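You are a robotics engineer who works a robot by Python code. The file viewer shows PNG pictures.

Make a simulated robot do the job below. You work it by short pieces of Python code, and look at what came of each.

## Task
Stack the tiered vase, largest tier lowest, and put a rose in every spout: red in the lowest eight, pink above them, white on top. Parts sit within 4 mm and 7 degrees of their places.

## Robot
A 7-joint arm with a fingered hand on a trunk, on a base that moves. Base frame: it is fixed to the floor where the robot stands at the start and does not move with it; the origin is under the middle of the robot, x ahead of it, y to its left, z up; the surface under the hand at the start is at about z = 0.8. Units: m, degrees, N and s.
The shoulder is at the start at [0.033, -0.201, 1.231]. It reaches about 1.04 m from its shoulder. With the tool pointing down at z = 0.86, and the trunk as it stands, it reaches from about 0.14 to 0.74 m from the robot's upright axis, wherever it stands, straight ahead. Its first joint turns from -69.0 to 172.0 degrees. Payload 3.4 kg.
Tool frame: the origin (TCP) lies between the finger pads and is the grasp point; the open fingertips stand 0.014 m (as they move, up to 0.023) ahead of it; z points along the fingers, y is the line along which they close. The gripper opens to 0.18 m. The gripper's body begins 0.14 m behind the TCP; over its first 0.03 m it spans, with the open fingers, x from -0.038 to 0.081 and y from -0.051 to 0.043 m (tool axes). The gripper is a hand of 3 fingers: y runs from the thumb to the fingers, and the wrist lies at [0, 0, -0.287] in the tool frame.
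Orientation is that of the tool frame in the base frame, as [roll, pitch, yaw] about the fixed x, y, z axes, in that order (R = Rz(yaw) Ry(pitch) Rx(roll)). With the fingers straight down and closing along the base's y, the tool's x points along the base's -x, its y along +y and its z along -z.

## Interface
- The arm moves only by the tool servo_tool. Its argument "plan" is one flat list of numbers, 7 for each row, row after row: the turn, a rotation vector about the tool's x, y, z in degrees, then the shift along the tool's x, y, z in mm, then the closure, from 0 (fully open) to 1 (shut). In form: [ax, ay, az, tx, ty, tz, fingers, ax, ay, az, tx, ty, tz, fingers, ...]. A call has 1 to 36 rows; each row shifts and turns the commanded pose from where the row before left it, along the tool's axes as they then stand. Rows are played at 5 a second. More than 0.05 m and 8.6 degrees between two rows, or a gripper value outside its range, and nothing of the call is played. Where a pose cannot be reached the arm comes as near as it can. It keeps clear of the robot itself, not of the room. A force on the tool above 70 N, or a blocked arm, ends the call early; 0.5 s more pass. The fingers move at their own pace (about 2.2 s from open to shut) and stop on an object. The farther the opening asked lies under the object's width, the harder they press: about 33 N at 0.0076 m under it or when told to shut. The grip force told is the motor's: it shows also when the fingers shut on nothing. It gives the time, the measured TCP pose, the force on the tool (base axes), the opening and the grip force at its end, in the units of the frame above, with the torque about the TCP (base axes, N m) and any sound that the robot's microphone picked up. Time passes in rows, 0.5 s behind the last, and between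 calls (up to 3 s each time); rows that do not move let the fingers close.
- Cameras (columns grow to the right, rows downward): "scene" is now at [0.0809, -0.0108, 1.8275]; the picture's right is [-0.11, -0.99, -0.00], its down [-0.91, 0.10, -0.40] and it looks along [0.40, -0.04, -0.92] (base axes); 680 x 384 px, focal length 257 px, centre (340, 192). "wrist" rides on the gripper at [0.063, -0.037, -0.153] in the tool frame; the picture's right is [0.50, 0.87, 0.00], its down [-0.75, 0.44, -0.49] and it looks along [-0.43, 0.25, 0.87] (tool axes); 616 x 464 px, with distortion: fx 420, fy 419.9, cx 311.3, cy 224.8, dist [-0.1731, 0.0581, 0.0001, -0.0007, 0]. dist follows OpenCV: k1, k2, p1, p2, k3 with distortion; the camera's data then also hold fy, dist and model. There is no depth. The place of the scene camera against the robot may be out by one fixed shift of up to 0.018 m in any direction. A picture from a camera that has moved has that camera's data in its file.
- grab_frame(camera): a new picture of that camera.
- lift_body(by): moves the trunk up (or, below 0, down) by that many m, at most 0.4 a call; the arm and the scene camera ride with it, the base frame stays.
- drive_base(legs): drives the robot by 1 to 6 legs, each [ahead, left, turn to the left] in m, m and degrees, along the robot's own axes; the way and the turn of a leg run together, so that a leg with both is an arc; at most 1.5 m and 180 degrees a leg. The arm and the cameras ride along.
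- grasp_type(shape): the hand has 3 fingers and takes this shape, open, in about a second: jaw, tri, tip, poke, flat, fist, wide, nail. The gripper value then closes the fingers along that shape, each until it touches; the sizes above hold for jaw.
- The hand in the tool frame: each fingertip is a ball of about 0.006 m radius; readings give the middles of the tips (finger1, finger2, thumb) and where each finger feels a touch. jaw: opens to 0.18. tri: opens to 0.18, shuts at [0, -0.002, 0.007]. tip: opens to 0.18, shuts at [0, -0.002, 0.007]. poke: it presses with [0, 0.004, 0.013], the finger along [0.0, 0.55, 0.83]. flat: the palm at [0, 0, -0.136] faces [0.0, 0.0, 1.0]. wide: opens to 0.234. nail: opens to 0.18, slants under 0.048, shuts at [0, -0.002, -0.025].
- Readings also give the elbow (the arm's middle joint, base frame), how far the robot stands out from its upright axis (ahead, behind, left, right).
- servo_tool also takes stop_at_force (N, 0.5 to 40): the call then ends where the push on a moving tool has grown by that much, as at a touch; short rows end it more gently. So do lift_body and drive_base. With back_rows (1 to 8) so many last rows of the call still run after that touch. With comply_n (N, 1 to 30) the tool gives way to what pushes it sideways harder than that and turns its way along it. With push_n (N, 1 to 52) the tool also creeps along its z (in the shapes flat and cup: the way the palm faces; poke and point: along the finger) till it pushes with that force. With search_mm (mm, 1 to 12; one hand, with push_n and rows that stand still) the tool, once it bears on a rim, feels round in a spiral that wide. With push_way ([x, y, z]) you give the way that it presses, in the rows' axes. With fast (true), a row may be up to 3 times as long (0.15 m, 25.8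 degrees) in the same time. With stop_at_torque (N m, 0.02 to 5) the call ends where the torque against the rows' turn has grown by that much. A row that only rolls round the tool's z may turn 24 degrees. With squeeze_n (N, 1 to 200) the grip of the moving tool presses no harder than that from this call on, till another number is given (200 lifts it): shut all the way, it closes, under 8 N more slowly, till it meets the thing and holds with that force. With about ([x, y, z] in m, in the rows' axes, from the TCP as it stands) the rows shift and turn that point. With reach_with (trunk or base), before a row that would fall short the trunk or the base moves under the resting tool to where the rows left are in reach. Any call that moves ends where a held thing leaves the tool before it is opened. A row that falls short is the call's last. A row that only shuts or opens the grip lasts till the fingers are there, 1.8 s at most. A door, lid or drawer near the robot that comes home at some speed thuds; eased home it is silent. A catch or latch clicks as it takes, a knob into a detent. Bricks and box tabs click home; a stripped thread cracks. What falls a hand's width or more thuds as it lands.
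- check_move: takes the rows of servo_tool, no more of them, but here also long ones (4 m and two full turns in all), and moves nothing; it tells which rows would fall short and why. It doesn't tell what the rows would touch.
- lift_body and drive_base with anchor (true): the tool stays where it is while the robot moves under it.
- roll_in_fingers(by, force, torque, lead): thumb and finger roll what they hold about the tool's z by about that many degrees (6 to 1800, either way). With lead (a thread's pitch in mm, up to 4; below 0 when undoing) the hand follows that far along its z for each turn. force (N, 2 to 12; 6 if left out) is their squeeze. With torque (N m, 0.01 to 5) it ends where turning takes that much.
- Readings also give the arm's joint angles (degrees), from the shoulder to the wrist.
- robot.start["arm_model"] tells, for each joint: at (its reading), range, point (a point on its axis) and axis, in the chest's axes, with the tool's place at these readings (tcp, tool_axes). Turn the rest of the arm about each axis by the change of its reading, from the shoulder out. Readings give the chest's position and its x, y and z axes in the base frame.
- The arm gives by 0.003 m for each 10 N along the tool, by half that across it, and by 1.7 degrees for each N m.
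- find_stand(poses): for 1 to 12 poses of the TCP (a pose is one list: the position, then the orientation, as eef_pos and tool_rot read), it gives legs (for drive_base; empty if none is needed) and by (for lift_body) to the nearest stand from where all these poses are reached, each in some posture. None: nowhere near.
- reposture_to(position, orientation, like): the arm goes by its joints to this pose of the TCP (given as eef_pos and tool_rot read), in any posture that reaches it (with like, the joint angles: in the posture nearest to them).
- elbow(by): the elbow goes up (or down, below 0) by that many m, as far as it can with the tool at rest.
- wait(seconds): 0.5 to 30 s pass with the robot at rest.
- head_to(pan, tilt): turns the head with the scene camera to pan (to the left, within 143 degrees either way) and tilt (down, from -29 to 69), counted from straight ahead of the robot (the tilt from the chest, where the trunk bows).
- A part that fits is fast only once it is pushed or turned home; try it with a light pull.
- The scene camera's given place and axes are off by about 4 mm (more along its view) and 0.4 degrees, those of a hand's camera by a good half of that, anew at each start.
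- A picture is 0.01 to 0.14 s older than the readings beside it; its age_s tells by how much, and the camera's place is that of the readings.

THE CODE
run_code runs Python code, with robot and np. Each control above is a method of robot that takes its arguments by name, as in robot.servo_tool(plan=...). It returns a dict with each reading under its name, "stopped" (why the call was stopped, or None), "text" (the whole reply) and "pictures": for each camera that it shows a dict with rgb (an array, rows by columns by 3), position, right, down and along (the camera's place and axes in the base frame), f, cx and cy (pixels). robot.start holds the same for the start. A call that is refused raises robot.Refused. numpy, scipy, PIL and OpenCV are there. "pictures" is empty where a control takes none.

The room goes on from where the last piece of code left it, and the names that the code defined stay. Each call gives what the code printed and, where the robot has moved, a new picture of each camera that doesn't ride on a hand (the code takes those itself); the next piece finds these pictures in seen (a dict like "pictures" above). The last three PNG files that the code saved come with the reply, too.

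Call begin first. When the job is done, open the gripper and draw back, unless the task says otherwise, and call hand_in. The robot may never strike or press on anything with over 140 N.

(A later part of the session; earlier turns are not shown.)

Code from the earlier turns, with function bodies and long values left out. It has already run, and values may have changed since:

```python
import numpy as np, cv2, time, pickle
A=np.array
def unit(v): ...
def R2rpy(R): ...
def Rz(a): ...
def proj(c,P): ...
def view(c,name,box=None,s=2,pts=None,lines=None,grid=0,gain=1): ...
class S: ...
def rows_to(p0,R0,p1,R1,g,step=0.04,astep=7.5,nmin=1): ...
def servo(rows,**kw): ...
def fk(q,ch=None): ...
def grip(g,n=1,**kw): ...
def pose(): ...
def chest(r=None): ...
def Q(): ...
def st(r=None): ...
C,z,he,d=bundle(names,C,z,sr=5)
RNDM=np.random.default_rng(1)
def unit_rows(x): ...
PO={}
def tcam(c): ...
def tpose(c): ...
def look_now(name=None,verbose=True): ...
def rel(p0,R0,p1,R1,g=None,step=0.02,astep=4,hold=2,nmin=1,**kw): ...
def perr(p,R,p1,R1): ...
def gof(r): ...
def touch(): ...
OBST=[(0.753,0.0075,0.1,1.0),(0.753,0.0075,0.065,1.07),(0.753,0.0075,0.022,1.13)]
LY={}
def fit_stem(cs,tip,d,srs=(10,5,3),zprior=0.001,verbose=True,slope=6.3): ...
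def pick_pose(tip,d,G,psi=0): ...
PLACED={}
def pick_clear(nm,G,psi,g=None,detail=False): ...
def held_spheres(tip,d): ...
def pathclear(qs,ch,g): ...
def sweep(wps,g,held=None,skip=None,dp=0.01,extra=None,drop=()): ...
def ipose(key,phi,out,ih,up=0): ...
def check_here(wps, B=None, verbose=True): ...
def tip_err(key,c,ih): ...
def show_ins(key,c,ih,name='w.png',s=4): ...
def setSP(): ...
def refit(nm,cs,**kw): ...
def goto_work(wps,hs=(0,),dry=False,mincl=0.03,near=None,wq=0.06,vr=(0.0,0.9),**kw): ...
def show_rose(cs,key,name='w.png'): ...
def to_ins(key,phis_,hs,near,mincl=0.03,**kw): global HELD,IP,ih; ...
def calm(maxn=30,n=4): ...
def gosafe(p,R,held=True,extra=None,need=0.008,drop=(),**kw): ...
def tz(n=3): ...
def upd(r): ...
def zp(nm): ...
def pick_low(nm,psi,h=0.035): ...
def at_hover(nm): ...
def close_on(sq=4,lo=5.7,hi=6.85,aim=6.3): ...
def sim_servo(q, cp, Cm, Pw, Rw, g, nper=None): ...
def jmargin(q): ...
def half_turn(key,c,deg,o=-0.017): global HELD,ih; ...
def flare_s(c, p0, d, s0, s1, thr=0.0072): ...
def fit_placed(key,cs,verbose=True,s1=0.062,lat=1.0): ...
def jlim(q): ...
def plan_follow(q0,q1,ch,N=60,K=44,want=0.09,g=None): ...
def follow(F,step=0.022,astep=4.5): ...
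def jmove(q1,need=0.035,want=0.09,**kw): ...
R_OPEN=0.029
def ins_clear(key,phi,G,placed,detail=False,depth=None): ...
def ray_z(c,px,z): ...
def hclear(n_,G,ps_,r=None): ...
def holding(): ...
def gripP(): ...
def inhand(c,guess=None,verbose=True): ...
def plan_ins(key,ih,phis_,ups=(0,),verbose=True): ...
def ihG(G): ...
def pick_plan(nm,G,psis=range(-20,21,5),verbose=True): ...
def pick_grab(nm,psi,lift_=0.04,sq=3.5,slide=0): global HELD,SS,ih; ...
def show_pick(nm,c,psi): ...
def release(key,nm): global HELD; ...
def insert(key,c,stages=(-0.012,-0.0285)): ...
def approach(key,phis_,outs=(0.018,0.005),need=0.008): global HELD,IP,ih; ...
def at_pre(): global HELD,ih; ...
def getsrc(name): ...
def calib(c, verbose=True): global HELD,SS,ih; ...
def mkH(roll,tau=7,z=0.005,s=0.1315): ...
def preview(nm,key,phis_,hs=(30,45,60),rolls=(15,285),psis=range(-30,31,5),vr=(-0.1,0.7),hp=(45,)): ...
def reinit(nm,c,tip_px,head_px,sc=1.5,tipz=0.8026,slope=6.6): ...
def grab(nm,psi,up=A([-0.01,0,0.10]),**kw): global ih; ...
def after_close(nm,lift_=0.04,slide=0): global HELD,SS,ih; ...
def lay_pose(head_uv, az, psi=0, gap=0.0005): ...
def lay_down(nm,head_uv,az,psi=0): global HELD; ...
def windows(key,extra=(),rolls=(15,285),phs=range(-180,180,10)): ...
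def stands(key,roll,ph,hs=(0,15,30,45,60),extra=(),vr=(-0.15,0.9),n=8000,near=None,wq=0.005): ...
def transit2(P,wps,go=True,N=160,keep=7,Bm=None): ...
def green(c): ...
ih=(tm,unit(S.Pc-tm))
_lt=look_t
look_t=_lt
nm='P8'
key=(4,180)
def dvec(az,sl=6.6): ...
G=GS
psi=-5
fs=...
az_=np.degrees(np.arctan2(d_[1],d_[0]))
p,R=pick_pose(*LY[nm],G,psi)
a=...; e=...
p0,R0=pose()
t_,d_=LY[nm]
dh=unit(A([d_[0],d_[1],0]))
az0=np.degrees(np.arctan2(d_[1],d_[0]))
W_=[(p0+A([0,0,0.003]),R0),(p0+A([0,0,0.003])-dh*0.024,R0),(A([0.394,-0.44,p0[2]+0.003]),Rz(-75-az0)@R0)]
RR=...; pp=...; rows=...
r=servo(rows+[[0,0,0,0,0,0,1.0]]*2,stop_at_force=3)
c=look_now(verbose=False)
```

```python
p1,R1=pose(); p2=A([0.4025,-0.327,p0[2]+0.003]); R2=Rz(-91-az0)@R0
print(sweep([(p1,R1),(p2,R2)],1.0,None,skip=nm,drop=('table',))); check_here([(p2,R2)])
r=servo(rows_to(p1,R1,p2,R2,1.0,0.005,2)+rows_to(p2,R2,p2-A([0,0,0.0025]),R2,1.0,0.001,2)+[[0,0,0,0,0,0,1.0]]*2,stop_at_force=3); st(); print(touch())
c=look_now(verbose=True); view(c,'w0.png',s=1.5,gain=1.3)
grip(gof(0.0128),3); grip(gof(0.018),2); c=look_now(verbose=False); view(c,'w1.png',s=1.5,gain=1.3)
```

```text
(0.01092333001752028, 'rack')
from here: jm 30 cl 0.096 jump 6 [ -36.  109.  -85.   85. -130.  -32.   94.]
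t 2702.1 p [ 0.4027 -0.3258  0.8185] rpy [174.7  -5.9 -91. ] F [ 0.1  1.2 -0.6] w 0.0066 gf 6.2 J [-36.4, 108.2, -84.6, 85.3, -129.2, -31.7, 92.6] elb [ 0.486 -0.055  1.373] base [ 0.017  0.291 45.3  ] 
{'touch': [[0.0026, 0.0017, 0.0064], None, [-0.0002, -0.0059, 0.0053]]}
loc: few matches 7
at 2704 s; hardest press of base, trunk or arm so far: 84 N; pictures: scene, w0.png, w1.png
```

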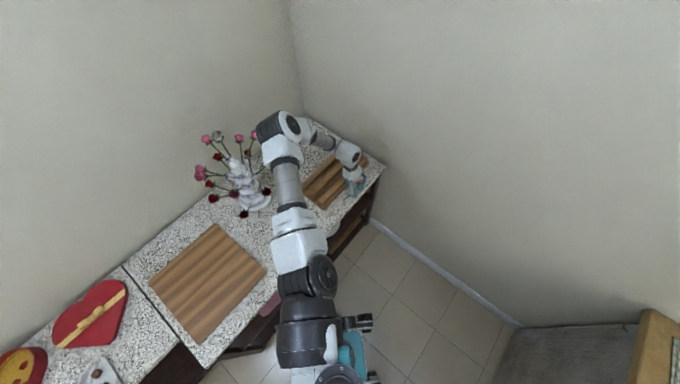

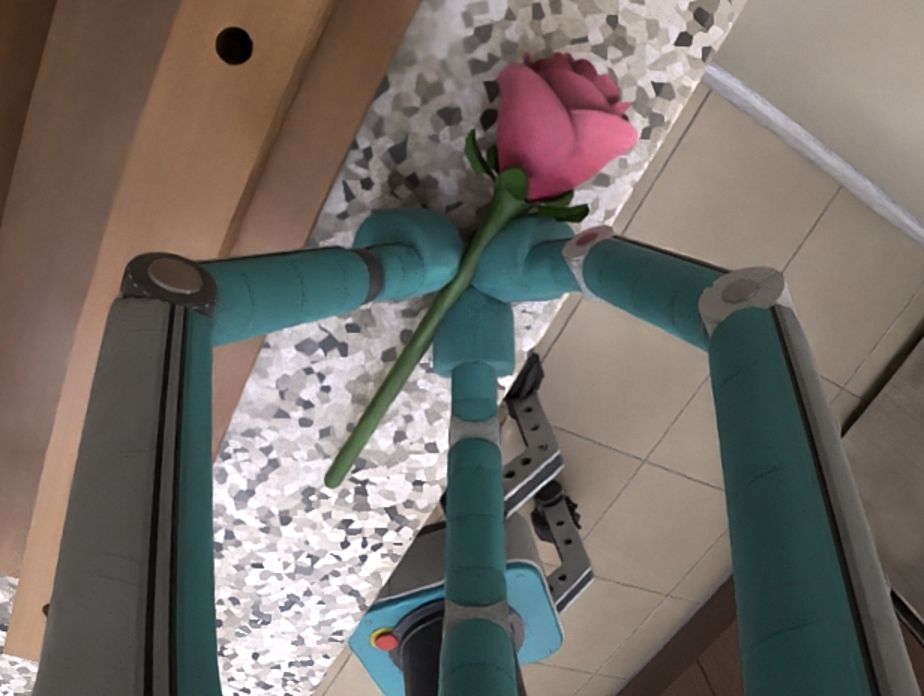

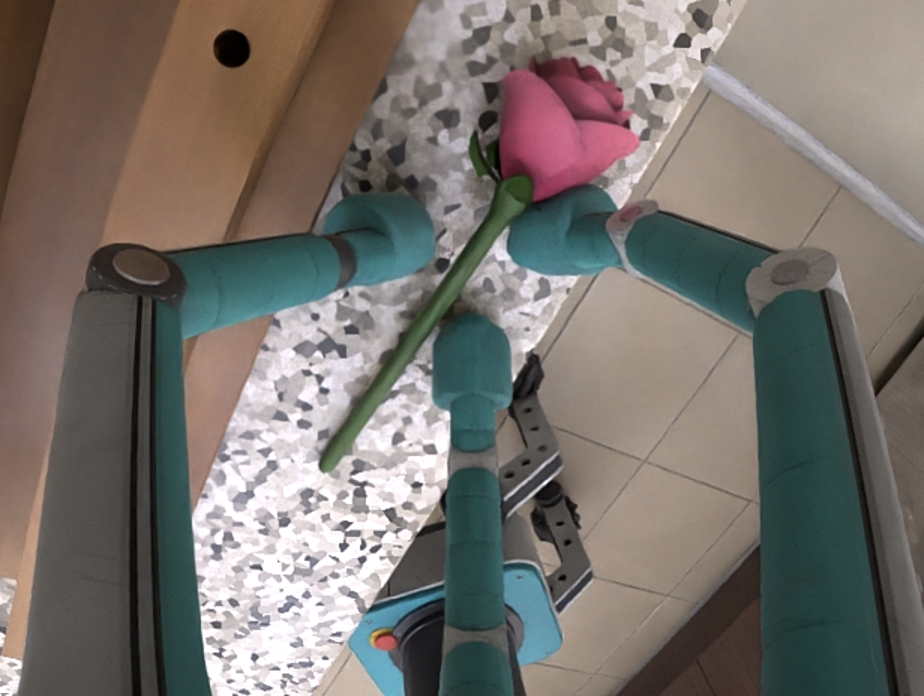

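```python
reinit(nm,c,(327,468),(560,125))
p,R=pose(); r=rel(p,R,p-R[:,2]*0.03,R,step=0.005,stop_at_force=2.5); p,R=pose(); gosafe(p+A([0,-0.04,0.04]),R,need=0.005); calm(n=3)
G_PK=gof(R_OPEN); grip(G_PK,2); c=look_now(); refit(nm,[c],**zp(nm)); view(c,'w.png',s=1.5,gain=1.3); st()
for roll in (15,285):
    G=mkH(roll); psi,wps=pick_plan(nm,G,range(-10,11,5)); check_here(wps)
for a in ((15,75),(15,90),(15,100),(15,-120),(285,115),(285,-90)): stands(key,*a,hs=(45,))
```

```text
length 0.1327
stem n [44] tips [True] tip [ 410.9 -243.9  802.6] az -93.9 slope 6.6 res 0.16 dia 5.1
flare 0.10600000000000001
loc n 38 d [ 0.2  1.8 -0.2] [-0.01  0.01  0.08] res px 0.06
stem n [44] tips [True] tip [ 411.9 -243.   802.6] az -93.7 slope 6.6 res 0.06 dia 5.0
P8 shift 1.5 mm, 0.1 deg
t 2709.6 p [ 0.405  -0.3633  0.8875] rpy [174.7  -5.9 -91. ] F [ 0.1 -0.2  0.6] w 0.047 gf 0.1 J [-34.8, 111.3, -94.6, 82.1, -128.2, -42.3, 91.9] elb [ 0.485 -0.052  1.397] base [ 0.017  0.291 45.3  ] 
P8 roll 15 psi 5 clear 8.6 rack hover sweep (0.030381214598190043, 'rack')
from here: jm 30 cl 0.116 jump 10 [ -19.  100. -112.   72. -114.  -49.   66.]
P8 roll 285 psi 0 clear 12.0 table hover sweep (0.03180243391143259, 'rack')
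from here: jm 9 cl 0.120 jump 7 [ -39.  100.  -93.   70. -118.  -50.  163.]
(4, 180) 15 75 37 B [-0.092  0.04  45.     1.304] q0 [ 39. 121. -76.  94.  15.  78.  95.] q1 [ 33. 110. -76.  74.  16.  88.  91.] jm 26 cl 0.062 jump 4 sc 45.6
B [-0.059  0.087 45.     1.304] q0 [ 68. 122. -90.  92.  -1.  82. 106.] q1 [ 66. 112. -97.  73.   2.  91.  99.] jm 24 cl 0.067 jump 3 sc 43.5
(4, 180) 15 90 42 B [-0.089  0.13  45.     1.304] q0 [ 52. 126. -96.  95.  23.  81.  87.] q1 [  50.  110. -108.   72.   30.   94.   78.] jm 21 cl 0.094 jump 5 sc 40.4
B [-0.086  0.142 45.     1.304] q0 [  74.  126. -102.   91.    9.   80.  101.] q1 [  76.  112. -120.   68.   17.   92.   88.] jm 21 cl 0.094 jump 5 sc 40.2
(4, 180) 15 100 36 B [-0.08   0.07  45.     1.304] q0 [  40.  128.  -79.   99. -140.  -74.  -89.] q1 [  38.  113.  -89.   78. -139.  -85.  -95.] jm 19 cl 0.088 jump 4 sc 38.1
B [-0.078  0.185 45.     1.304] q0 [  63.  130. -107.   95.   26.   82.   86.] q1 [  66.  114. -125.   72.   33.   96.   77.] jm 17 cl 0.097 jump 5 sc 35.9
(4, 180) 15 -120 40 B [-0.063  0.853 45.     1.304] q0 [ -33.  103. -107.   83.   17.  -69.  -28.] q1 [-28. 111. -89. 102.  19. -86. -47.] jm 29 cl 0.141 jump 6 sc 47.6
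B [-0.067  0.841 45.     1.304] q0 [ -30.  105. -107.   85.   16.  -70.  -30.] q1 [-25. 112. -89. 103.  19. -88. -49.] jm 27 cl 0.141 jump 6 sc 46.1
(4, 180) 285 115 43 B [-0.102  0.069 45.     1.304] q0 [  17.  127.  -80.  102. -111.  -86.  -19.] q1 [  12.  110.  -83.   81. -111.  -94.  -18.] jm 20 cl 0.098 jump 5 sc 39.9
B [-0.101  0.112 45.     1.304] q0 [  30.  127.  -88.   98. -119.  -84.  -12.] q1 [  27.  109.  -96.   76. -116.  -95.  -13.] jm 20 cl 0.099 jump 5 sc 39.8
(4, 180) 285 -90 42 B [-0.075  0.888 45.     1.304] q0 [   2.  120. -111.   79.   39.  -41.   14.] q1 [ -2. 118. -83.  93.  45. -69.   5.] jm 27 cl 0.133 jump 8 sc 45.6
B [-0.04   0.891 45.     1.304] q0 [  -2.  121. -115.   83.   33.  -38.   26.] q1 [-10. 122. -85.  99.  45. -65.  15.] jm 25 cl 0.132 jump 7 sc 44.2
at 2710 s; hardest press of base, trunk or arm so far: 84 N; pictures: scene, w.png
```

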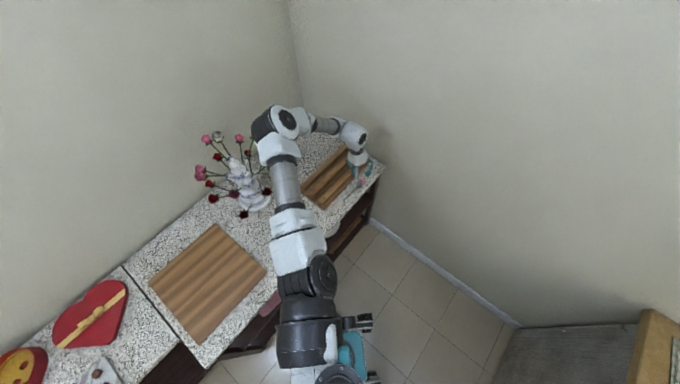

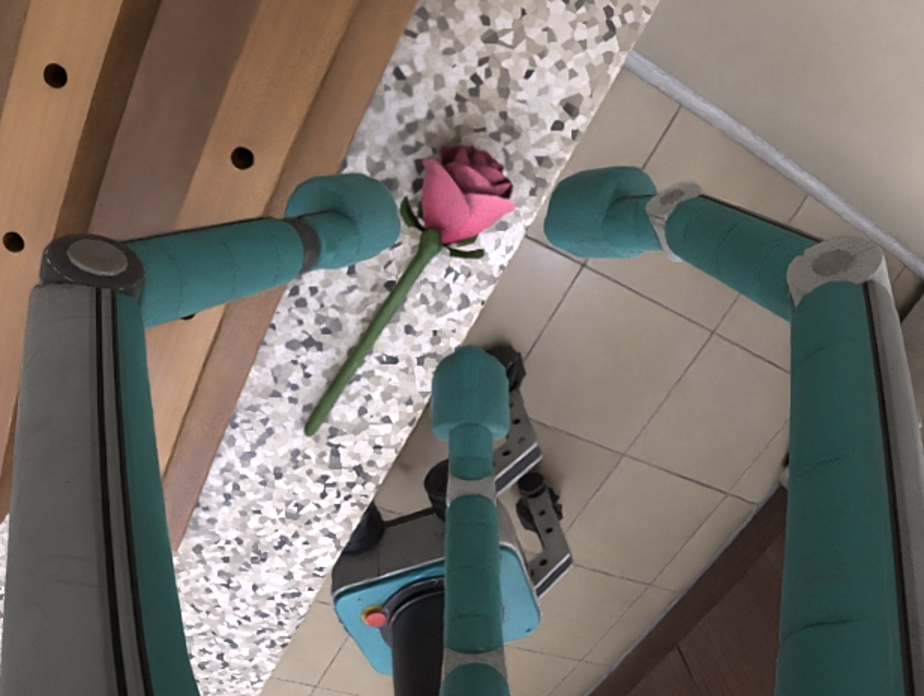

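```python
G=mkH(15,s=0.132); psi,wps=pick_plan(nm,G,(6,))
if gosafe(wps[1][0]-wps[1][1][:,2]*0.07,wps[1][1]) is not None:
    calm(n=3); c=at_hover(nm)
    if c is not None:
        show_pick(nm,c,psi); import shutil; shutil.copy('w.png','w0.png'); grab(nm,psi,up=A([0.0,0.03,0.10]))
```

```text
P8 roll 15 psi 6 clear 9.5 rack hover sweep (0.031494220473442476, 'rack')
loc n 18 d [-0.1  1.   0.8] [ 0.   -0.    0.03] res px 0.08
stem n [44] tips [True] tip [ 412.3 -243.4  802.6] az -93.9 slope 6.6 res 0.08 dia 5.0
P8 shift 0.4 mm, 0.1 deg
loc: few matches 10
stem n [44] tips [True] tip [ 412.  -243.8  802.6] az -93.9 slope 6.6 res 0.10 dia 4.9
P8 shift 0.5 mm, 0.0 deg
{'table': 13.3, 'rack': 9.7, 'head': 4.9}
at head [ 0.7  0.7 -0.4] [0.13 0.03 0.16]
 grasp z 6.61 contacts 3.0 w 0.0312 gf 3.6 {'touch': [[0.0141, 0.0092, 0.0082], [-0.0164, 0.0085, 0.0064], [-0.0017, -0.0169, 0.0049]]} [[18.3, 11.4, 7.2], [-20.3, 10.7, 6.8], [-0.3, -21.4, 7.1]]
stem n [44] tips [True] tip [ 419.9 -241.2  802.6] az -97.2 slope 6.6 res 0.13 dia 4.6
s 0.1344 centre [-0.3  0.5  4.1]
inhand n 41 tip True [-126.9  -40.2   23.2] yaw 2.9 dtau 1.2 dx [-0.   0.3 -0.1] tip px [142.7 318.2]
w 0.0306 {'touch': [[0.0152, 0.009, 0.008], [-0.0157, 0.0098, 0.006], [-0.0007, -0.0154, 0.006]]}
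picked True
inhand n 41 tip True [-127.5  -39.5   20.5] yaw 2.6 dtau 0.1 dx [-0.   0.3 -0.1] tip px [142.  322.4]
t 2727.0 p [ 0.4026 -0.3432  0.9625] rpy [-174.1   -1.1  -78.1] F [-0.6  0.1 -0.9] w 0.0313 gf 3.1 J [-23.4, 116.6, -114.4, 87.0, -114.4, -57.8, 62.3] elb [ 0.464 -0.053  1.442] base [ 0.017  0.291 45.3  ] 
inhand n 41 tip True [-125.   -39.5   18.3] yaw 2.9 dtau -0.8 dx [-0.   0.3 -0.1] tip px [142.  322.4]
calib s 0.1344 -> 0.1318
at 2727 s; hardest press of base, trunk or arm so far: 84 N; pictures: scene, w0.png, w.png
```

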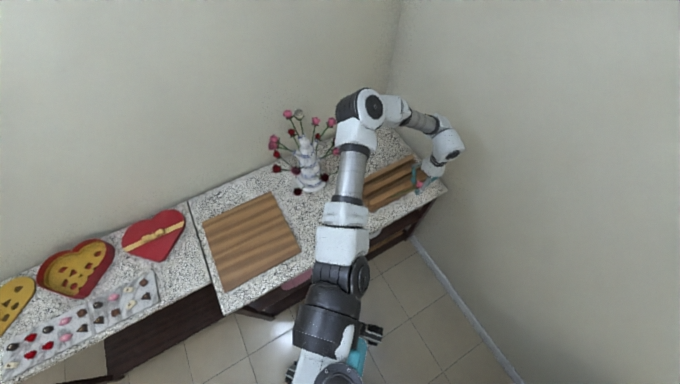

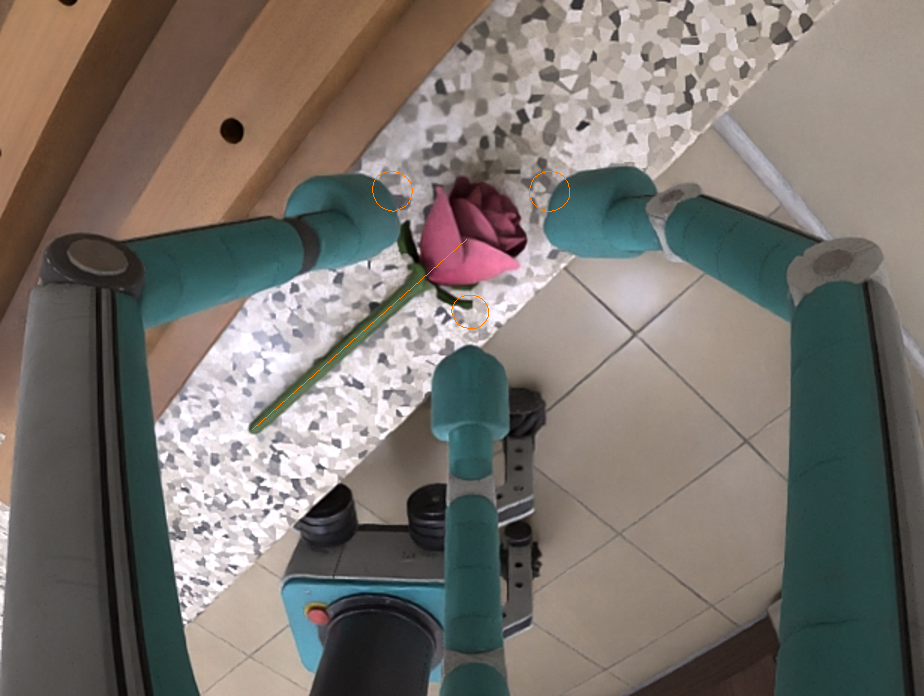

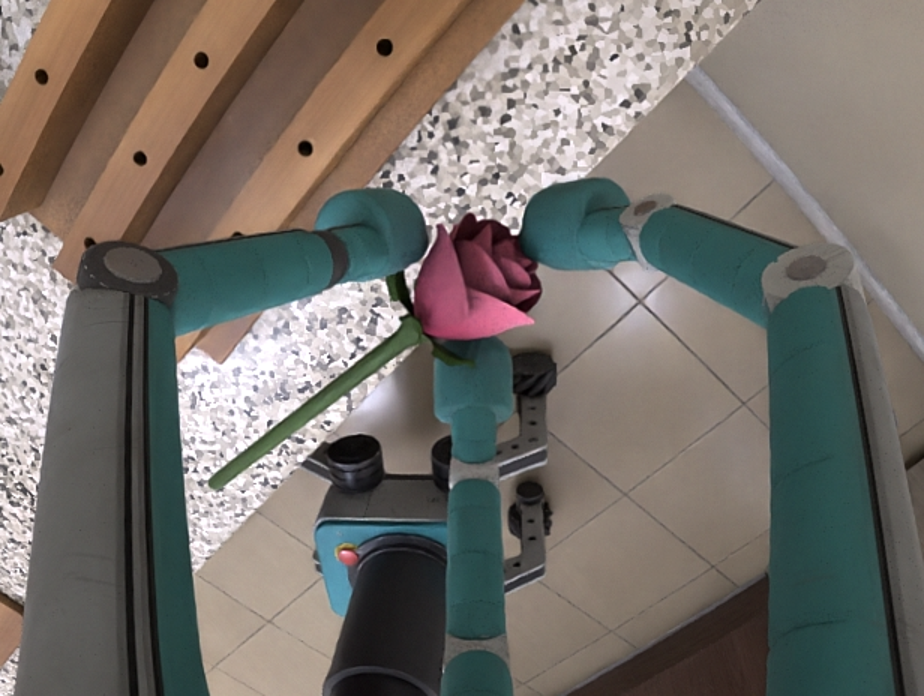

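```python
plan_ins(key,ih,(-130,-125,-120,-115,-110,85,90,95,100))
for ph,hs,near,vr in ((-120,(45,),A([-25,105,-108,83,17,-69,-28]),(0.6,0.87)),(95,(30,),A([40,120,-79,99,-145,-72,-89]),(0.0,0.3)),(95,(45,),A([40,125,-79,99,-145,-72,-89]),(0.0,0.3))):
    IP=plan_ins(key,ih,(ph,),verbose=False); print(ph,hs,round(IP['c']*1000)); goto_work(IP['wps'],hs=hs,near=near,vr=vr,wq=0.03,dry=True)
```

```text
[(-130, 31, '(2, 180)'), (-125, 35, '(2, 180)'), (-120, 39, '(2, 180)'), (-115, 44, '(2, 180)'), (-110, 40, '(3, 135)'), (85, 38, '(3, 225)'), (90, 41, '(3, 225)'), (95, 43, '(3, 225)'), (100, 37, '(3, 225)')]
phi -130 clear 31.0 (2, 180) in (array([-0.5774, -0.5774,  0.5774]), 0.027006807297468186, 'vase', 0.07998992953670982) out (array([-0.8944,  0.4472,  0.    ]), 0.014240369023673902, 'own', 0.11996953204595193)
-120 (45,) 39
B [-0.097  0.87  45.     1.304] q [ -26.  101. -111.   74.   19.  -64.  -37.] [-19. 109. -92.  93.  19. -83. -57.] jm 32 cl 0.142
transit via [-0.1   0.87 45.3 ] [-0.1   0.04  0.06  0.  ] [ -28.  111. -118.   97.   11.  -75.  -23.] clearance 0.09  drive 0.098
95 (30,) 43
B [-0.076  0.116 30.     1.304] q [ 40. 111. -75. 100.  25.  70.  85.] [ 31.  97. -76.  77.  25.  82.  81.] jm 33 cl 0.065
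transit via [-0.18  0.35 30.  ] [-0.02  0.07  0.22 -0.  ] [ 39. 121. -48. 107.  26.  61. 110.] clearance 0.106 turn first drive 0.073
95 (45,) 43
B [-0.09   0.05  45.     1.304] q [  23.  127.  -70.   95. -134.  -79.  -95.] [  17.  111.  -73.   74. -136.  -89.  -98.] jm 20 cl 0.095
transit via [-0.08  0.3  45.3 ] [-0.05 -0.05  0.03 15.17] [  24.  127.  -70.   87. -144.  -98.  -90.] clearance 0.09  drive 0.098
at 2727 s; hardest press of base, trunk or arm so far: 84 N; pictures: none, as the robot has not moved
```

```python
c=to_ins(key,(95,),(45,),near=A([30,125,-75,97,-138,-76,-92]),vr=(0.02,0.3),wq=0.03)
if c is not None: calib(c)
```

```text
phi 95 clear 42.8 [-0.58 -0.58  0.58] [-0.45 -0.89  0.  ]
B [-0.1    0.079 45.     1.304] q [  23.  126.  -72.   90. -135.  -84.  -94.] [  17.  109.  -75.   67. -136.  -93.  -96.] jm 20 cl 0.095
transit via [-0.08  0.3  45.3 ] [-0.12  0.06  0.02 21.62] [  22.  130.  -64.  102. -145.  -90.  -94.] clearance 0.098  drive 0.098
 follow: cl 0.089 jm 17 dev 5 jump 4 [  26.  129.  -65.  102. -147.  -88.  -91.]
from here: jm 17 cl 0.095 jump 4 [  22.  109.  -77.   68. -138.  -92.  -95.]
t 2755.9 p [ 0.5341 -0.0658  1.2414] rpy [ 91.9 -32.2 173. ] F [-0.3 -0.5 -1.2] w 0.0317 gf 3.8 J [28.6, 126.9, -73.7, 90.8, -137.8, -81.8, -91.9] elb [ 0.228 -0.339  1.49 ] base [-0.104  0.082 45.5  ] 
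 look_t [0, 4, 16, 37, 21] gran 0 d [ 0.  -0.5 -0.6] [-0.08 -0.02 -0.01] yaw [-0.3, 1.4, 0.0, 1.7, 0.3] res 0.21
inhand n 39 tip True [-124.8  -36.1   27. ] yaw 1.5 dtau 3.1 dx [-0.   0.4 -0.2] tip px [152.4 314.1]
0.0317 3.8 {'touch': [[0.014, 0.0089, 0.0071], [-0.016, 0.0097, 0.0061], [-0.001, -0.0154, 0.0045]]}
inhand n 39 tip True [-126.7  -36.1   28.8] yaw 1.3 dtau 3.7 dx [-0.   0.5 -0.2] tip px [152.4 314.2]
calib s 0.1318 -> 0.1339
at 2757 s; hardest press of base, trunk or arm so far: 84 N; pictures: scene, w.png
```

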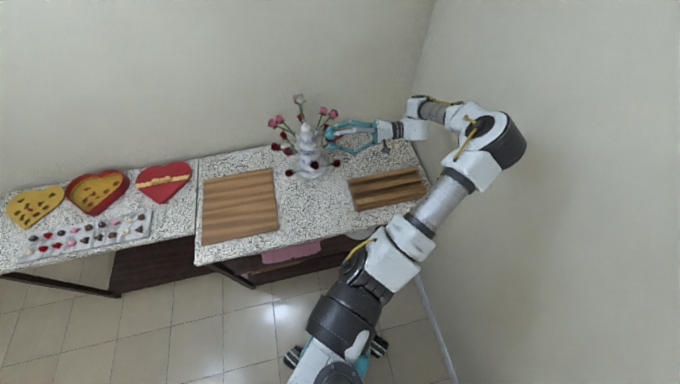

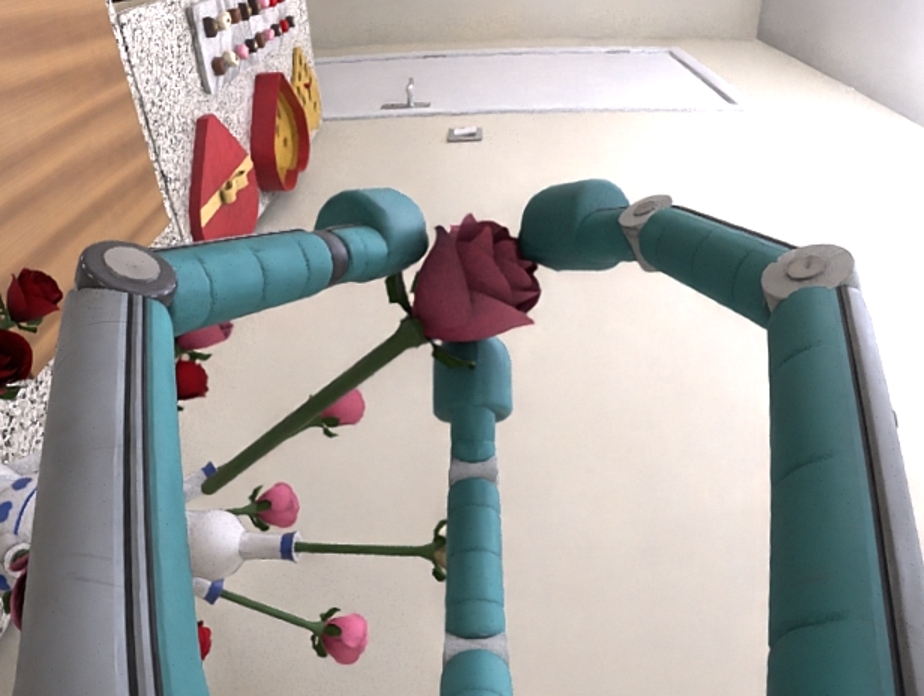

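```python
GG=1.5; SS=0.132; t_=A([-0.125,-0.040,0.016]); i2=inhand(c,(t_,unit(S.Pc-t_))); i2=inhand(c,i2); print(flare_s(tcam(c),*i2,0.085,0.125))
view(c,'w.png',box=(110,200,300,350),s=4.5,gain=1.8)
```

```text
inhand n 39 tip True [-125.   -36.2   27. ] yaw 1.5 dtau 3.0 dx [-0.   0.4 -0.2] tip px [152.1 314.3]
inhand n 39 tip True [-125.   -36.2   26.9] yaw 1.6 dtau 3.0 dx [-0.   0.4 -0.2] tip px [152.  314.4]
0.10450000000000002
at 2757 s; hardest press of base, trunk or arm so far: 84 N; pictures: w.png
```

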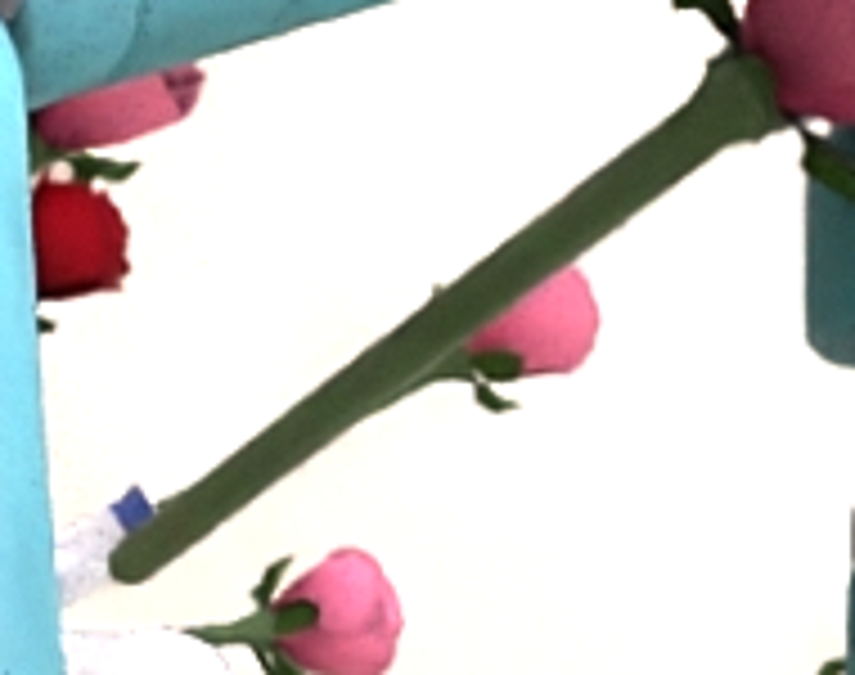

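```python
code='''
GK=0
def green(c):
    if c.get('gg')!=(GG,GK):
        im=c['rgb'].astype(np.float32); c['green']=GG*np.minimum(im[...,1]-im[...,0]+GK,im[...,1]-im[...,2])/(im[...,1]+25); c['gg']=(GG,GK)
    return c['green']
'''
exec(code); open('lib2.py','a').write(code); GG=1.0; GK=6
t_=A([-0.125,-0.040,0.016]); i2=inhand(c,(t_,unit(S.Pc-t_))); i2=inhand(c,i2); print(flare_s(tcam(c),*i2,0.085,0.125))
t=tcam(c); g_=green(t); uv=proj(t,i2[0]+i2[1]*np.arange(-0.006,0.03,0.003)[:,None])
for x,y in uv: print(int(x),int(y),c['rgb'][int(round(y)),int(round(x))],round(float(g_[int(round(y)),int(round(x))]),3))
```

```text
inhand n 38 tip True [-125.1  -41.2   14.5] yaw 3.6 dtau -2.4 dx [-0.   0.3 -0.1] tip px [137.  325.8]
inhand n 38 tip True [-125.1  -41.2   14.6] yaw 3.6 dtau -2.4 dx [-0.   0.3 -0.1] tip px [137.  325.8]
0.10600000000000002
131 330 [132 128 126] 0.013
134 328 [108 105 101] 0.023
137 325 [40 45 29] 0.157
139 323 [42 49 32] 0.176
142 321 [41 47 31] 0.167
145 319 [40 45 28] 0.157
148 316 [41 43 29] 0.118
151 314 [40 44 27] 0.145
155 311 [38 45 29] 0.186
158 309 [37 43 28] 0.176
161 307 [36 43 26] 0.191
164 304 [34 42 27] 0.209
at 2757 s; hardest press of base, trunk or arm so far: 84 N; pictures: none, as the robot has not moved
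```

```python
SS=0.1323; ih=inhand(c,i2); HELD=held_spheres(*ih)
c=approach(key,(95,),outs=(0.018,0.005)); print(touch()); st()
if c is not None: view(c,'w1.png',s=1.5,gain=1.3); print('flare',flare_s(tcam(c),*ih,0.085,0.125))
```

```text
inhand n 38 tip True [-125.4  -41.2   14.8] yaw 3.6 dtau -2.3 dx [-0.   0.3 -0.1] tip px [137.  325.9]
[(95, 40, '(3, 225)')]
phi 95 clear 39.9 (3, 225) in (array([-0.5774, -0.5774,  0.5774]), 0.027032971873879433, 'vase', 0.07819721459262424) out (array([-0.4472, -0.8944,  0.    ]), 0.020122756913607914, 'own', 0.06826631573823039)
from here: jm 17 cl 0.095 jump 5 [  23.  108.  -78.   66. -138.  -93.  -95.]
 look_t [0, 9, 7, 41, 23] gran 0 d [-0.2  0.2 -0.7] [-0.03 -0.03  0.02] yaw [-0.3, 1.0, 0.0, 2.9, 0.3] res 0.2
inhand n 35 tip True [-126.   -39.8   12.6] yaw 3.0 dtau -3.2 dx [-0.   0.5 -0.2] tip px [137.7 330.3]
 look_t [0, 11, 5, 49, 22] gran 0 d [ 0.5  0.1 -0.8] [-0.07 -0.13 -0.02] yaw [-0.3, 1.2, 0.0, 2.9, 0.3] res 0.21
inhand n 41 tip True [-125.3  -41.9   12.7] yaw 3.9 dtau -3.2 dx [-0.   0.4 -0.1] tip px [134.7 327.9]
out 17.8 [-0.9 -0.4 -0.7] ang 0.8 w 0.0318 4.0
 look_t [0, 9, 7, 52, 23] gran 0 d [ 0.4  0.  -0.6] [ 0.01  0.03 -0.  ] yaw [-0.3, 1.1, 0.0, 2.4, 0.3] res 0.2
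inhand n 41 tip True [-126.   -39.9   12.5] yaw 3.1 dtau -3.3 dx [-0.   0.6 -0.2] tip px [137.6 330.4]
out 4.7 [ 1.4 -0.7  1.1] ang 0.6 w 0.0313 3.9
{'touch': [[0.0141, 0.0101, 0.0073], [-0.0157, 0.009, 0.0064], [-0.0011, -0.0156, 0.0049]]}
t 2764.0 p [ 0.6075 -0.0035  1.1659] rpy [ 89.6 -31.5 176.7] F [ 0.8  1.2 -1. ] w 0.0313 gf 3.9 J [25.4, 108.1, -63.0, 78.1, -144.2, -76.4, -90.5] elb [ 0.307 -0.327  1.394] base [-0.104  0.082 45.5  ] 
flare 0.10700000000000003
at 2764 s; hardest press of base, trunk or arm so far: 84 N; pictures: scene, w.png, w1.png
```

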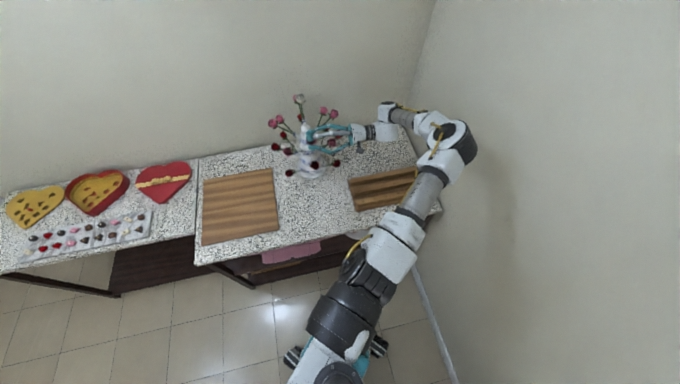

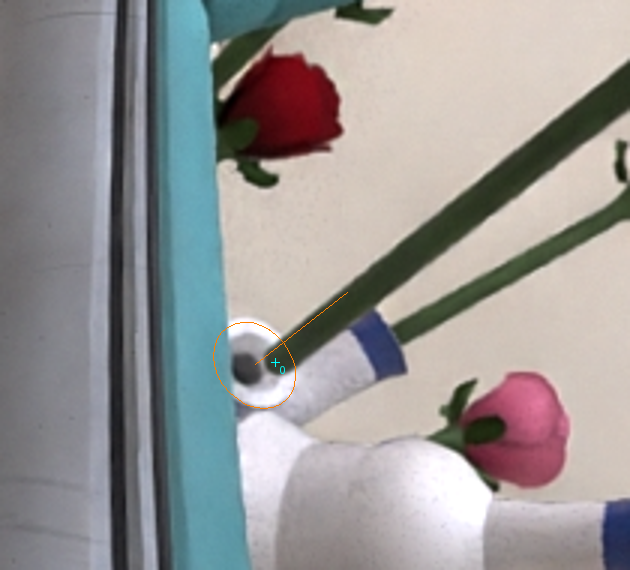

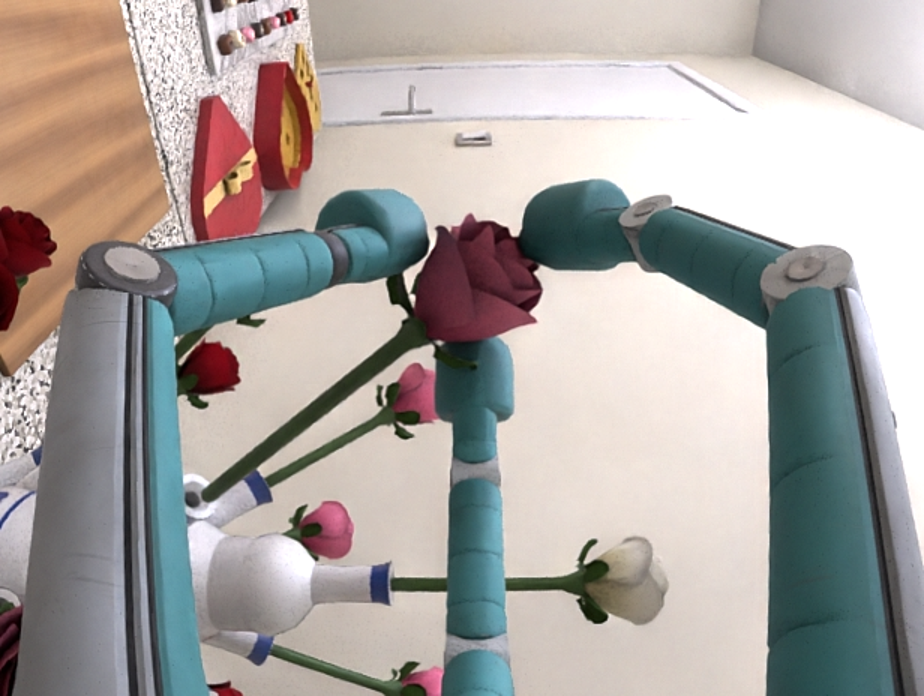

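```python
PO[4]=(PO[4][0],Rz(1.8-R2rpy(PO[4][1])[2])@PO[4][1]); setSP()
tm=A([-0.1257,-0.0405,0.0126]); ih=(tm,unit(S.Pc-tm))
for i in range(2):
    rel(*tpose(c),*ipose(key,95,0.0035,ih),step=0.002,stop_at_force=2); c=look_t(False,keep=False); i2=inhand(c,ih); e=tip_err(key,c,i2); print(round(e[0]*1000,1),(e[1]*1000).round(1))
    if np.linalg.norm(e[1])<0.002: break
show_ins(key,c,i2,'w0.png',s=3)
if np.linalg.norm(e[1])<0.0025:
    def look_t(verbose=True,keep=False): return _lt(verbose,keep)
    ok=insert(key,c); c=S.c; view(c,'w1.png',s=1.5,gain=1.3); print('seated',ok); look_t=_lt
```

```text
inhand n 41 tip True [-126.   -40.    12.2] yaw 3.1 dtau -3.4 dx [-0.   0.5 -0.2] tip px [137.1 330.6]
3.1 [0.5 0.9 0.5]
out -11.4 [-0.3 -0.7 -0.3] F ax -0.15 lat 0.18 0.0312
out -28.1 [-0.4  1.3 -0.3] F ax 0.13 lat 0.08 0.0322
out -29.4 [-0.2  0.1 -0.1] F ax -0.34 lat 0.29
out -29.3 [-0.1  0.  -0.1] F ax 0.14 lat 0.43
out -31.2 [ 0.3 -0.5  0.2] F ax 0.18 lat 0.41
out -31.8 [-0.2 -0.1 -0.1] F ax 0.27 lat 0.35
seated True
at 2779 s; hardest press of base, trunk or arm so far: 84 N; pictures: scene, w0.png, w1.png
```

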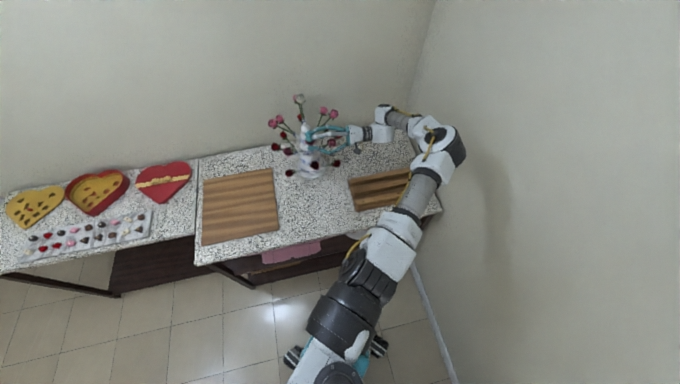

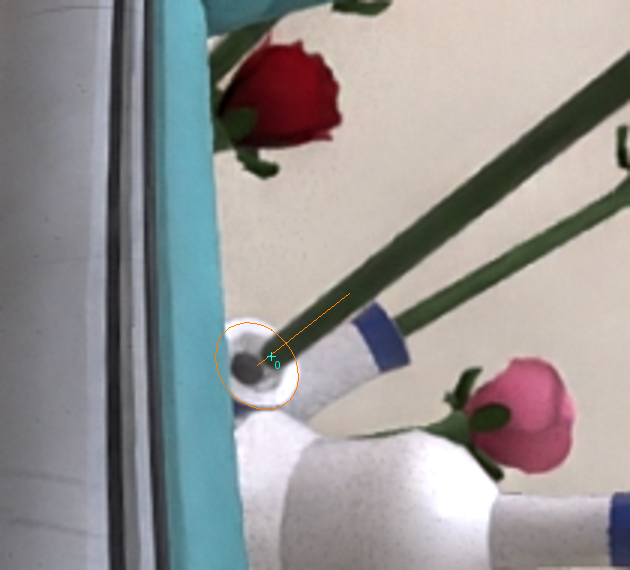

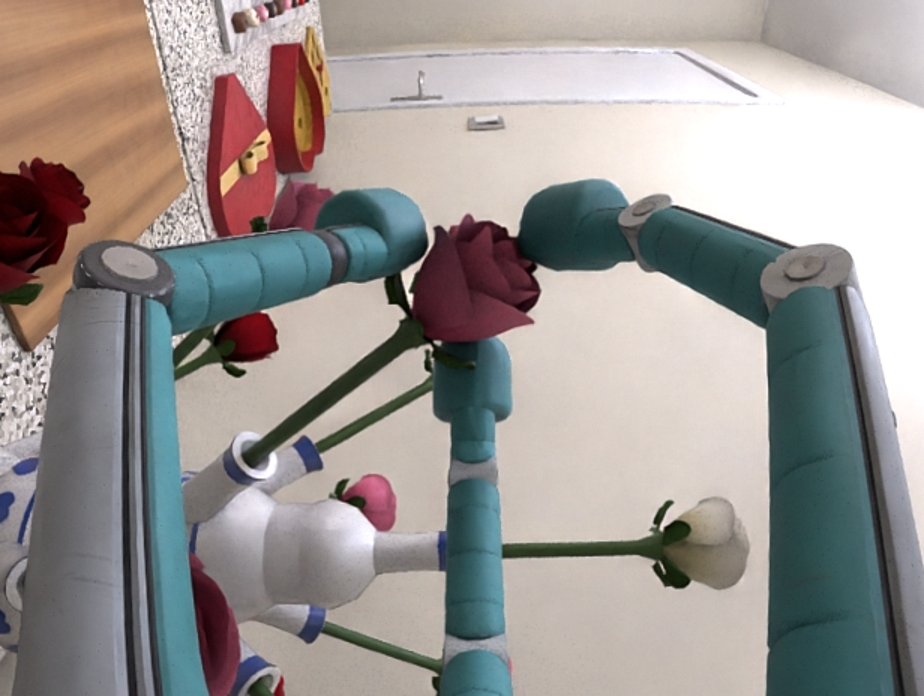

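```python
c=release(key,nm); st(); show_rose(S.c,key,'w2.png'); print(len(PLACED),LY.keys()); print(getsrc('fit_placed')); print(getsrc('vcheck')); print(getsrc('viewat')); print(getsrc('toolcam'))
```

```text
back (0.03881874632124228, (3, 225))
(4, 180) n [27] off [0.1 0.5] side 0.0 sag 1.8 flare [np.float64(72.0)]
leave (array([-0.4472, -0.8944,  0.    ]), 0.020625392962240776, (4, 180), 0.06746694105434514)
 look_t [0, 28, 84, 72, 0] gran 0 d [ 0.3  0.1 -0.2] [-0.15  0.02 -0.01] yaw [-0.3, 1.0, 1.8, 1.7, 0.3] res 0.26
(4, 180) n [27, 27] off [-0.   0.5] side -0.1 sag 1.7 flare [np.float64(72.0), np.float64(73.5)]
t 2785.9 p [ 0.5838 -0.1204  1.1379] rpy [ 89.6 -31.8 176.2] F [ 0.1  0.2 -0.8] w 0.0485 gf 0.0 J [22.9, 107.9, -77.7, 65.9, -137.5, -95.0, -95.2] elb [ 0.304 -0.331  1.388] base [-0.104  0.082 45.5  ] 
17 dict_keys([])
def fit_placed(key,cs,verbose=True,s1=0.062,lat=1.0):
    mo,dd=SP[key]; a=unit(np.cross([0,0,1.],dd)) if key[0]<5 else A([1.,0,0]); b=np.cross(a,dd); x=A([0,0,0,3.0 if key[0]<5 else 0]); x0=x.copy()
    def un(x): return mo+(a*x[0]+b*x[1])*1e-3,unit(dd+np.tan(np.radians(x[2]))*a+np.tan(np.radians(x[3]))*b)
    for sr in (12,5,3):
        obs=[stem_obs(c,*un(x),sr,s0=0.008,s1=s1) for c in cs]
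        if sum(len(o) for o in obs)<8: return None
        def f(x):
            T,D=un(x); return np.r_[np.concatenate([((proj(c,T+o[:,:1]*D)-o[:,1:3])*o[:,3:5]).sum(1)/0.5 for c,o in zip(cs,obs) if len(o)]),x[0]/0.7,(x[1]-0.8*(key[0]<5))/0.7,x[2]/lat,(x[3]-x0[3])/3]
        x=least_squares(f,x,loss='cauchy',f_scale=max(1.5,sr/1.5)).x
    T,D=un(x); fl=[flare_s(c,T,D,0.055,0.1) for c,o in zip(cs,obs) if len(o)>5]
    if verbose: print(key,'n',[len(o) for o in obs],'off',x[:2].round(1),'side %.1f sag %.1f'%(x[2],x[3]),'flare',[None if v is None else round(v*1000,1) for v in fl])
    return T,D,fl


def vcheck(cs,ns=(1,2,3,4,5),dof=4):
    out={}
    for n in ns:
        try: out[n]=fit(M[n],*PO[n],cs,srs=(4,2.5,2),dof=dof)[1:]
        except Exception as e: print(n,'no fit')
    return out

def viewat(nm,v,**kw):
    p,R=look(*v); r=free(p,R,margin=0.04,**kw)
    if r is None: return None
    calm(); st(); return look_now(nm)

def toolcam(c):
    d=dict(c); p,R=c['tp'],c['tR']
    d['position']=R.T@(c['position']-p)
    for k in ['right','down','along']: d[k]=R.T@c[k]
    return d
at 2786 s; hardest press of base, trunk or arm so far: 84 N; pictures: scene, w2.png
```

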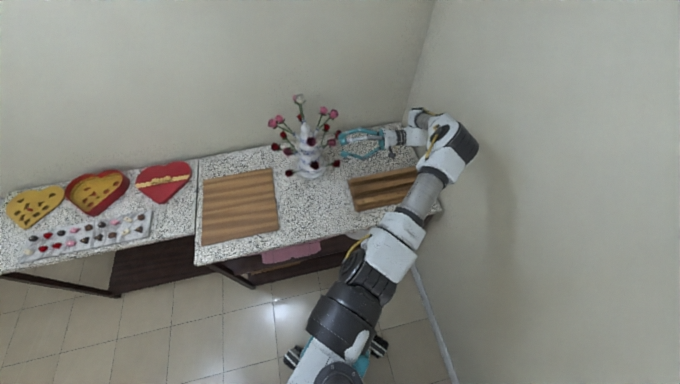

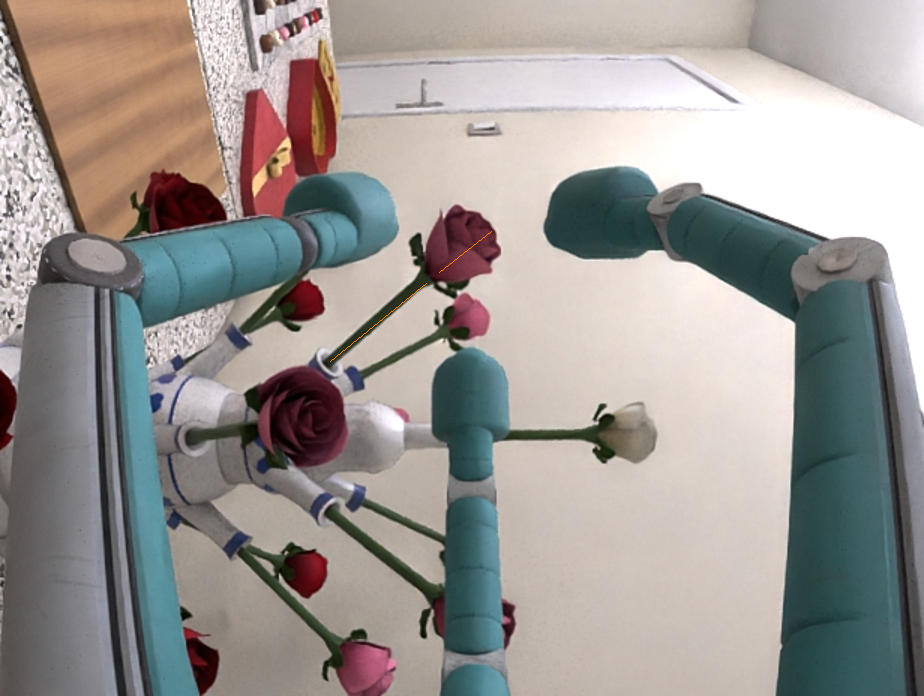

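```python
print(getsrc('sim_servo')); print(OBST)
code='''
def view_plan(az,el=12,dist=0.46,tgt=(0.753,0.007,1.03),n=500,g=0.0,want=0.07):
    t=tcam(S.c); Ct=np.stack([t['right'],t['down'],t['along']],1); cp_=t['position']; rg=RNDM; tgt=A(tgt)
    a=np.radians(az+rg.normal(0,5,n)); e=np.radians(el+rg.normal(0,6,n)); D=dist+rg.normal(0,0.02,n); ro=rg.uniform(-180,180,n)
    u=np.c_[np.cos(a)*np.cos(e),np.sin(a)*np.cos(e),np.sin(e)]; pc=tgt+u*D[:,None]; al=-u; r0=unit_rows(np.cross(al,[0,0,1.])); d0=np.cross(al,r0)
    c_,s_=np.cos(np.radians(ro))[:,None],np.sin(np.radians(ro))[:,None]; Cw=np.stack([r0*c_+d0*s_,d0*c_-r0*s_,al],2); Rw=Cw@Ct.T; pw=pc-Rw@cp_
    ch=chest(); q=Q(); pf=fk(q,ch)[0]; off=pf-pose()[0]
    q1,jm,cl,jump,tr=sim_servo(np.tile(q,(n,1)),np.tile(ch[0],(n,1)),np.tile(ch[1],(n,1,1)),[pw+off],[Rw],g)
    ok=(jm>min(13,jmargin(q)-1))&(cl>0.04)&(jump<14); sc=np.minimum(jm,25)-0.25*np.abs(np.degrees(a)-az)-0.15*np.abs(np.degrees(e)-el)-0.01*np.abs(q1-q).sum(1)
    c00=sweep([pose(),pose()],g)[0]
    for i in [i for i in np.argsort(-sc) if ok[i]][:25]:
        c,k=sweep([pose(),(pw[i],Rw[i])],g,dp=0.02); ce=pathclear(q1[i][None],ch,g)[0]
        if c>=min(0.05,c00-0.002) and ce>want*0.7: print('view az %.0f el %.0f roll %.0f jm %.0f cl %.3f sweep %.3f end %.3f'%(np.degrees(a[i]),np.degrees(e[i]),ro[i],jm[i],cl[i],c,ce),q1[i].round(0)); return pw[i],Rw[i]
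    print('no view',ok.sum()); return None
def view_go(name,az,**kw):
    w=view_plan(az,**kw)
    if w is None or gosafe(*w,need=0.03) is None: return None
    calm(n=4); c=look_t(); V_[name]=c; return c
V_={}
'''
exec(code); open('lib2.py','a').write(code)
p,R=pose(); r=gosafe(p-R[:,2]*0.05+A([-0.06,0,0]),R,need=0.03); print(sweep([pose(),pose()],0.0))
if sweep([pose(),pose()],0.0)[0]>0.04:
    grip(0.0,2); c=view_go('a',235); st()
    if c is not None: view(c,'w.png',s=1.5,gain=1.2)
```

```text
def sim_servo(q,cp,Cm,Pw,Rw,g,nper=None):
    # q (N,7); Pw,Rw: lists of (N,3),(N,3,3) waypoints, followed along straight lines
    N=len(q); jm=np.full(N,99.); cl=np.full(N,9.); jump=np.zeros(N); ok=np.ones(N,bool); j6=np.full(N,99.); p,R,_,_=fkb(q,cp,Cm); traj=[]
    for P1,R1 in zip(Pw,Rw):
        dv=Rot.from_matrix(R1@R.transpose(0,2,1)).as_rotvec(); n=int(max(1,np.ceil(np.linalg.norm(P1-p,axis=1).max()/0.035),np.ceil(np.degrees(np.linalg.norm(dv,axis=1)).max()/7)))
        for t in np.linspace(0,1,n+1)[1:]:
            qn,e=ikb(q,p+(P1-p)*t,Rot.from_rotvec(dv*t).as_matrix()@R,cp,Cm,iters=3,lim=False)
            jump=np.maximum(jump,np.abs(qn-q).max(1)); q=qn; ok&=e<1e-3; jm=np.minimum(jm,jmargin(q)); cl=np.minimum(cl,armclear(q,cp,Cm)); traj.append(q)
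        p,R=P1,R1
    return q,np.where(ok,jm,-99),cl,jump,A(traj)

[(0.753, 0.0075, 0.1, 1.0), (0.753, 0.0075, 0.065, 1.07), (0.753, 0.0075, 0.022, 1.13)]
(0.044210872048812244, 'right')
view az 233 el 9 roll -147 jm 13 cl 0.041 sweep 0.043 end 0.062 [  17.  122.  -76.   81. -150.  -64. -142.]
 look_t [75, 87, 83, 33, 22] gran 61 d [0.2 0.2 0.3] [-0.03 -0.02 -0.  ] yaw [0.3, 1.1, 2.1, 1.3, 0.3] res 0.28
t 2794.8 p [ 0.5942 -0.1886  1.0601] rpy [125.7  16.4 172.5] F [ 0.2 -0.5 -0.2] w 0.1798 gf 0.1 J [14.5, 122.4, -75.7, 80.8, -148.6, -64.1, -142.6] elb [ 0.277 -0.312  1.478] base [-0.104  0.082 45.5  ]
at 2795 s; hardest press of base, trunk or arm so far: 84 N; pictures: scene, w.png
```

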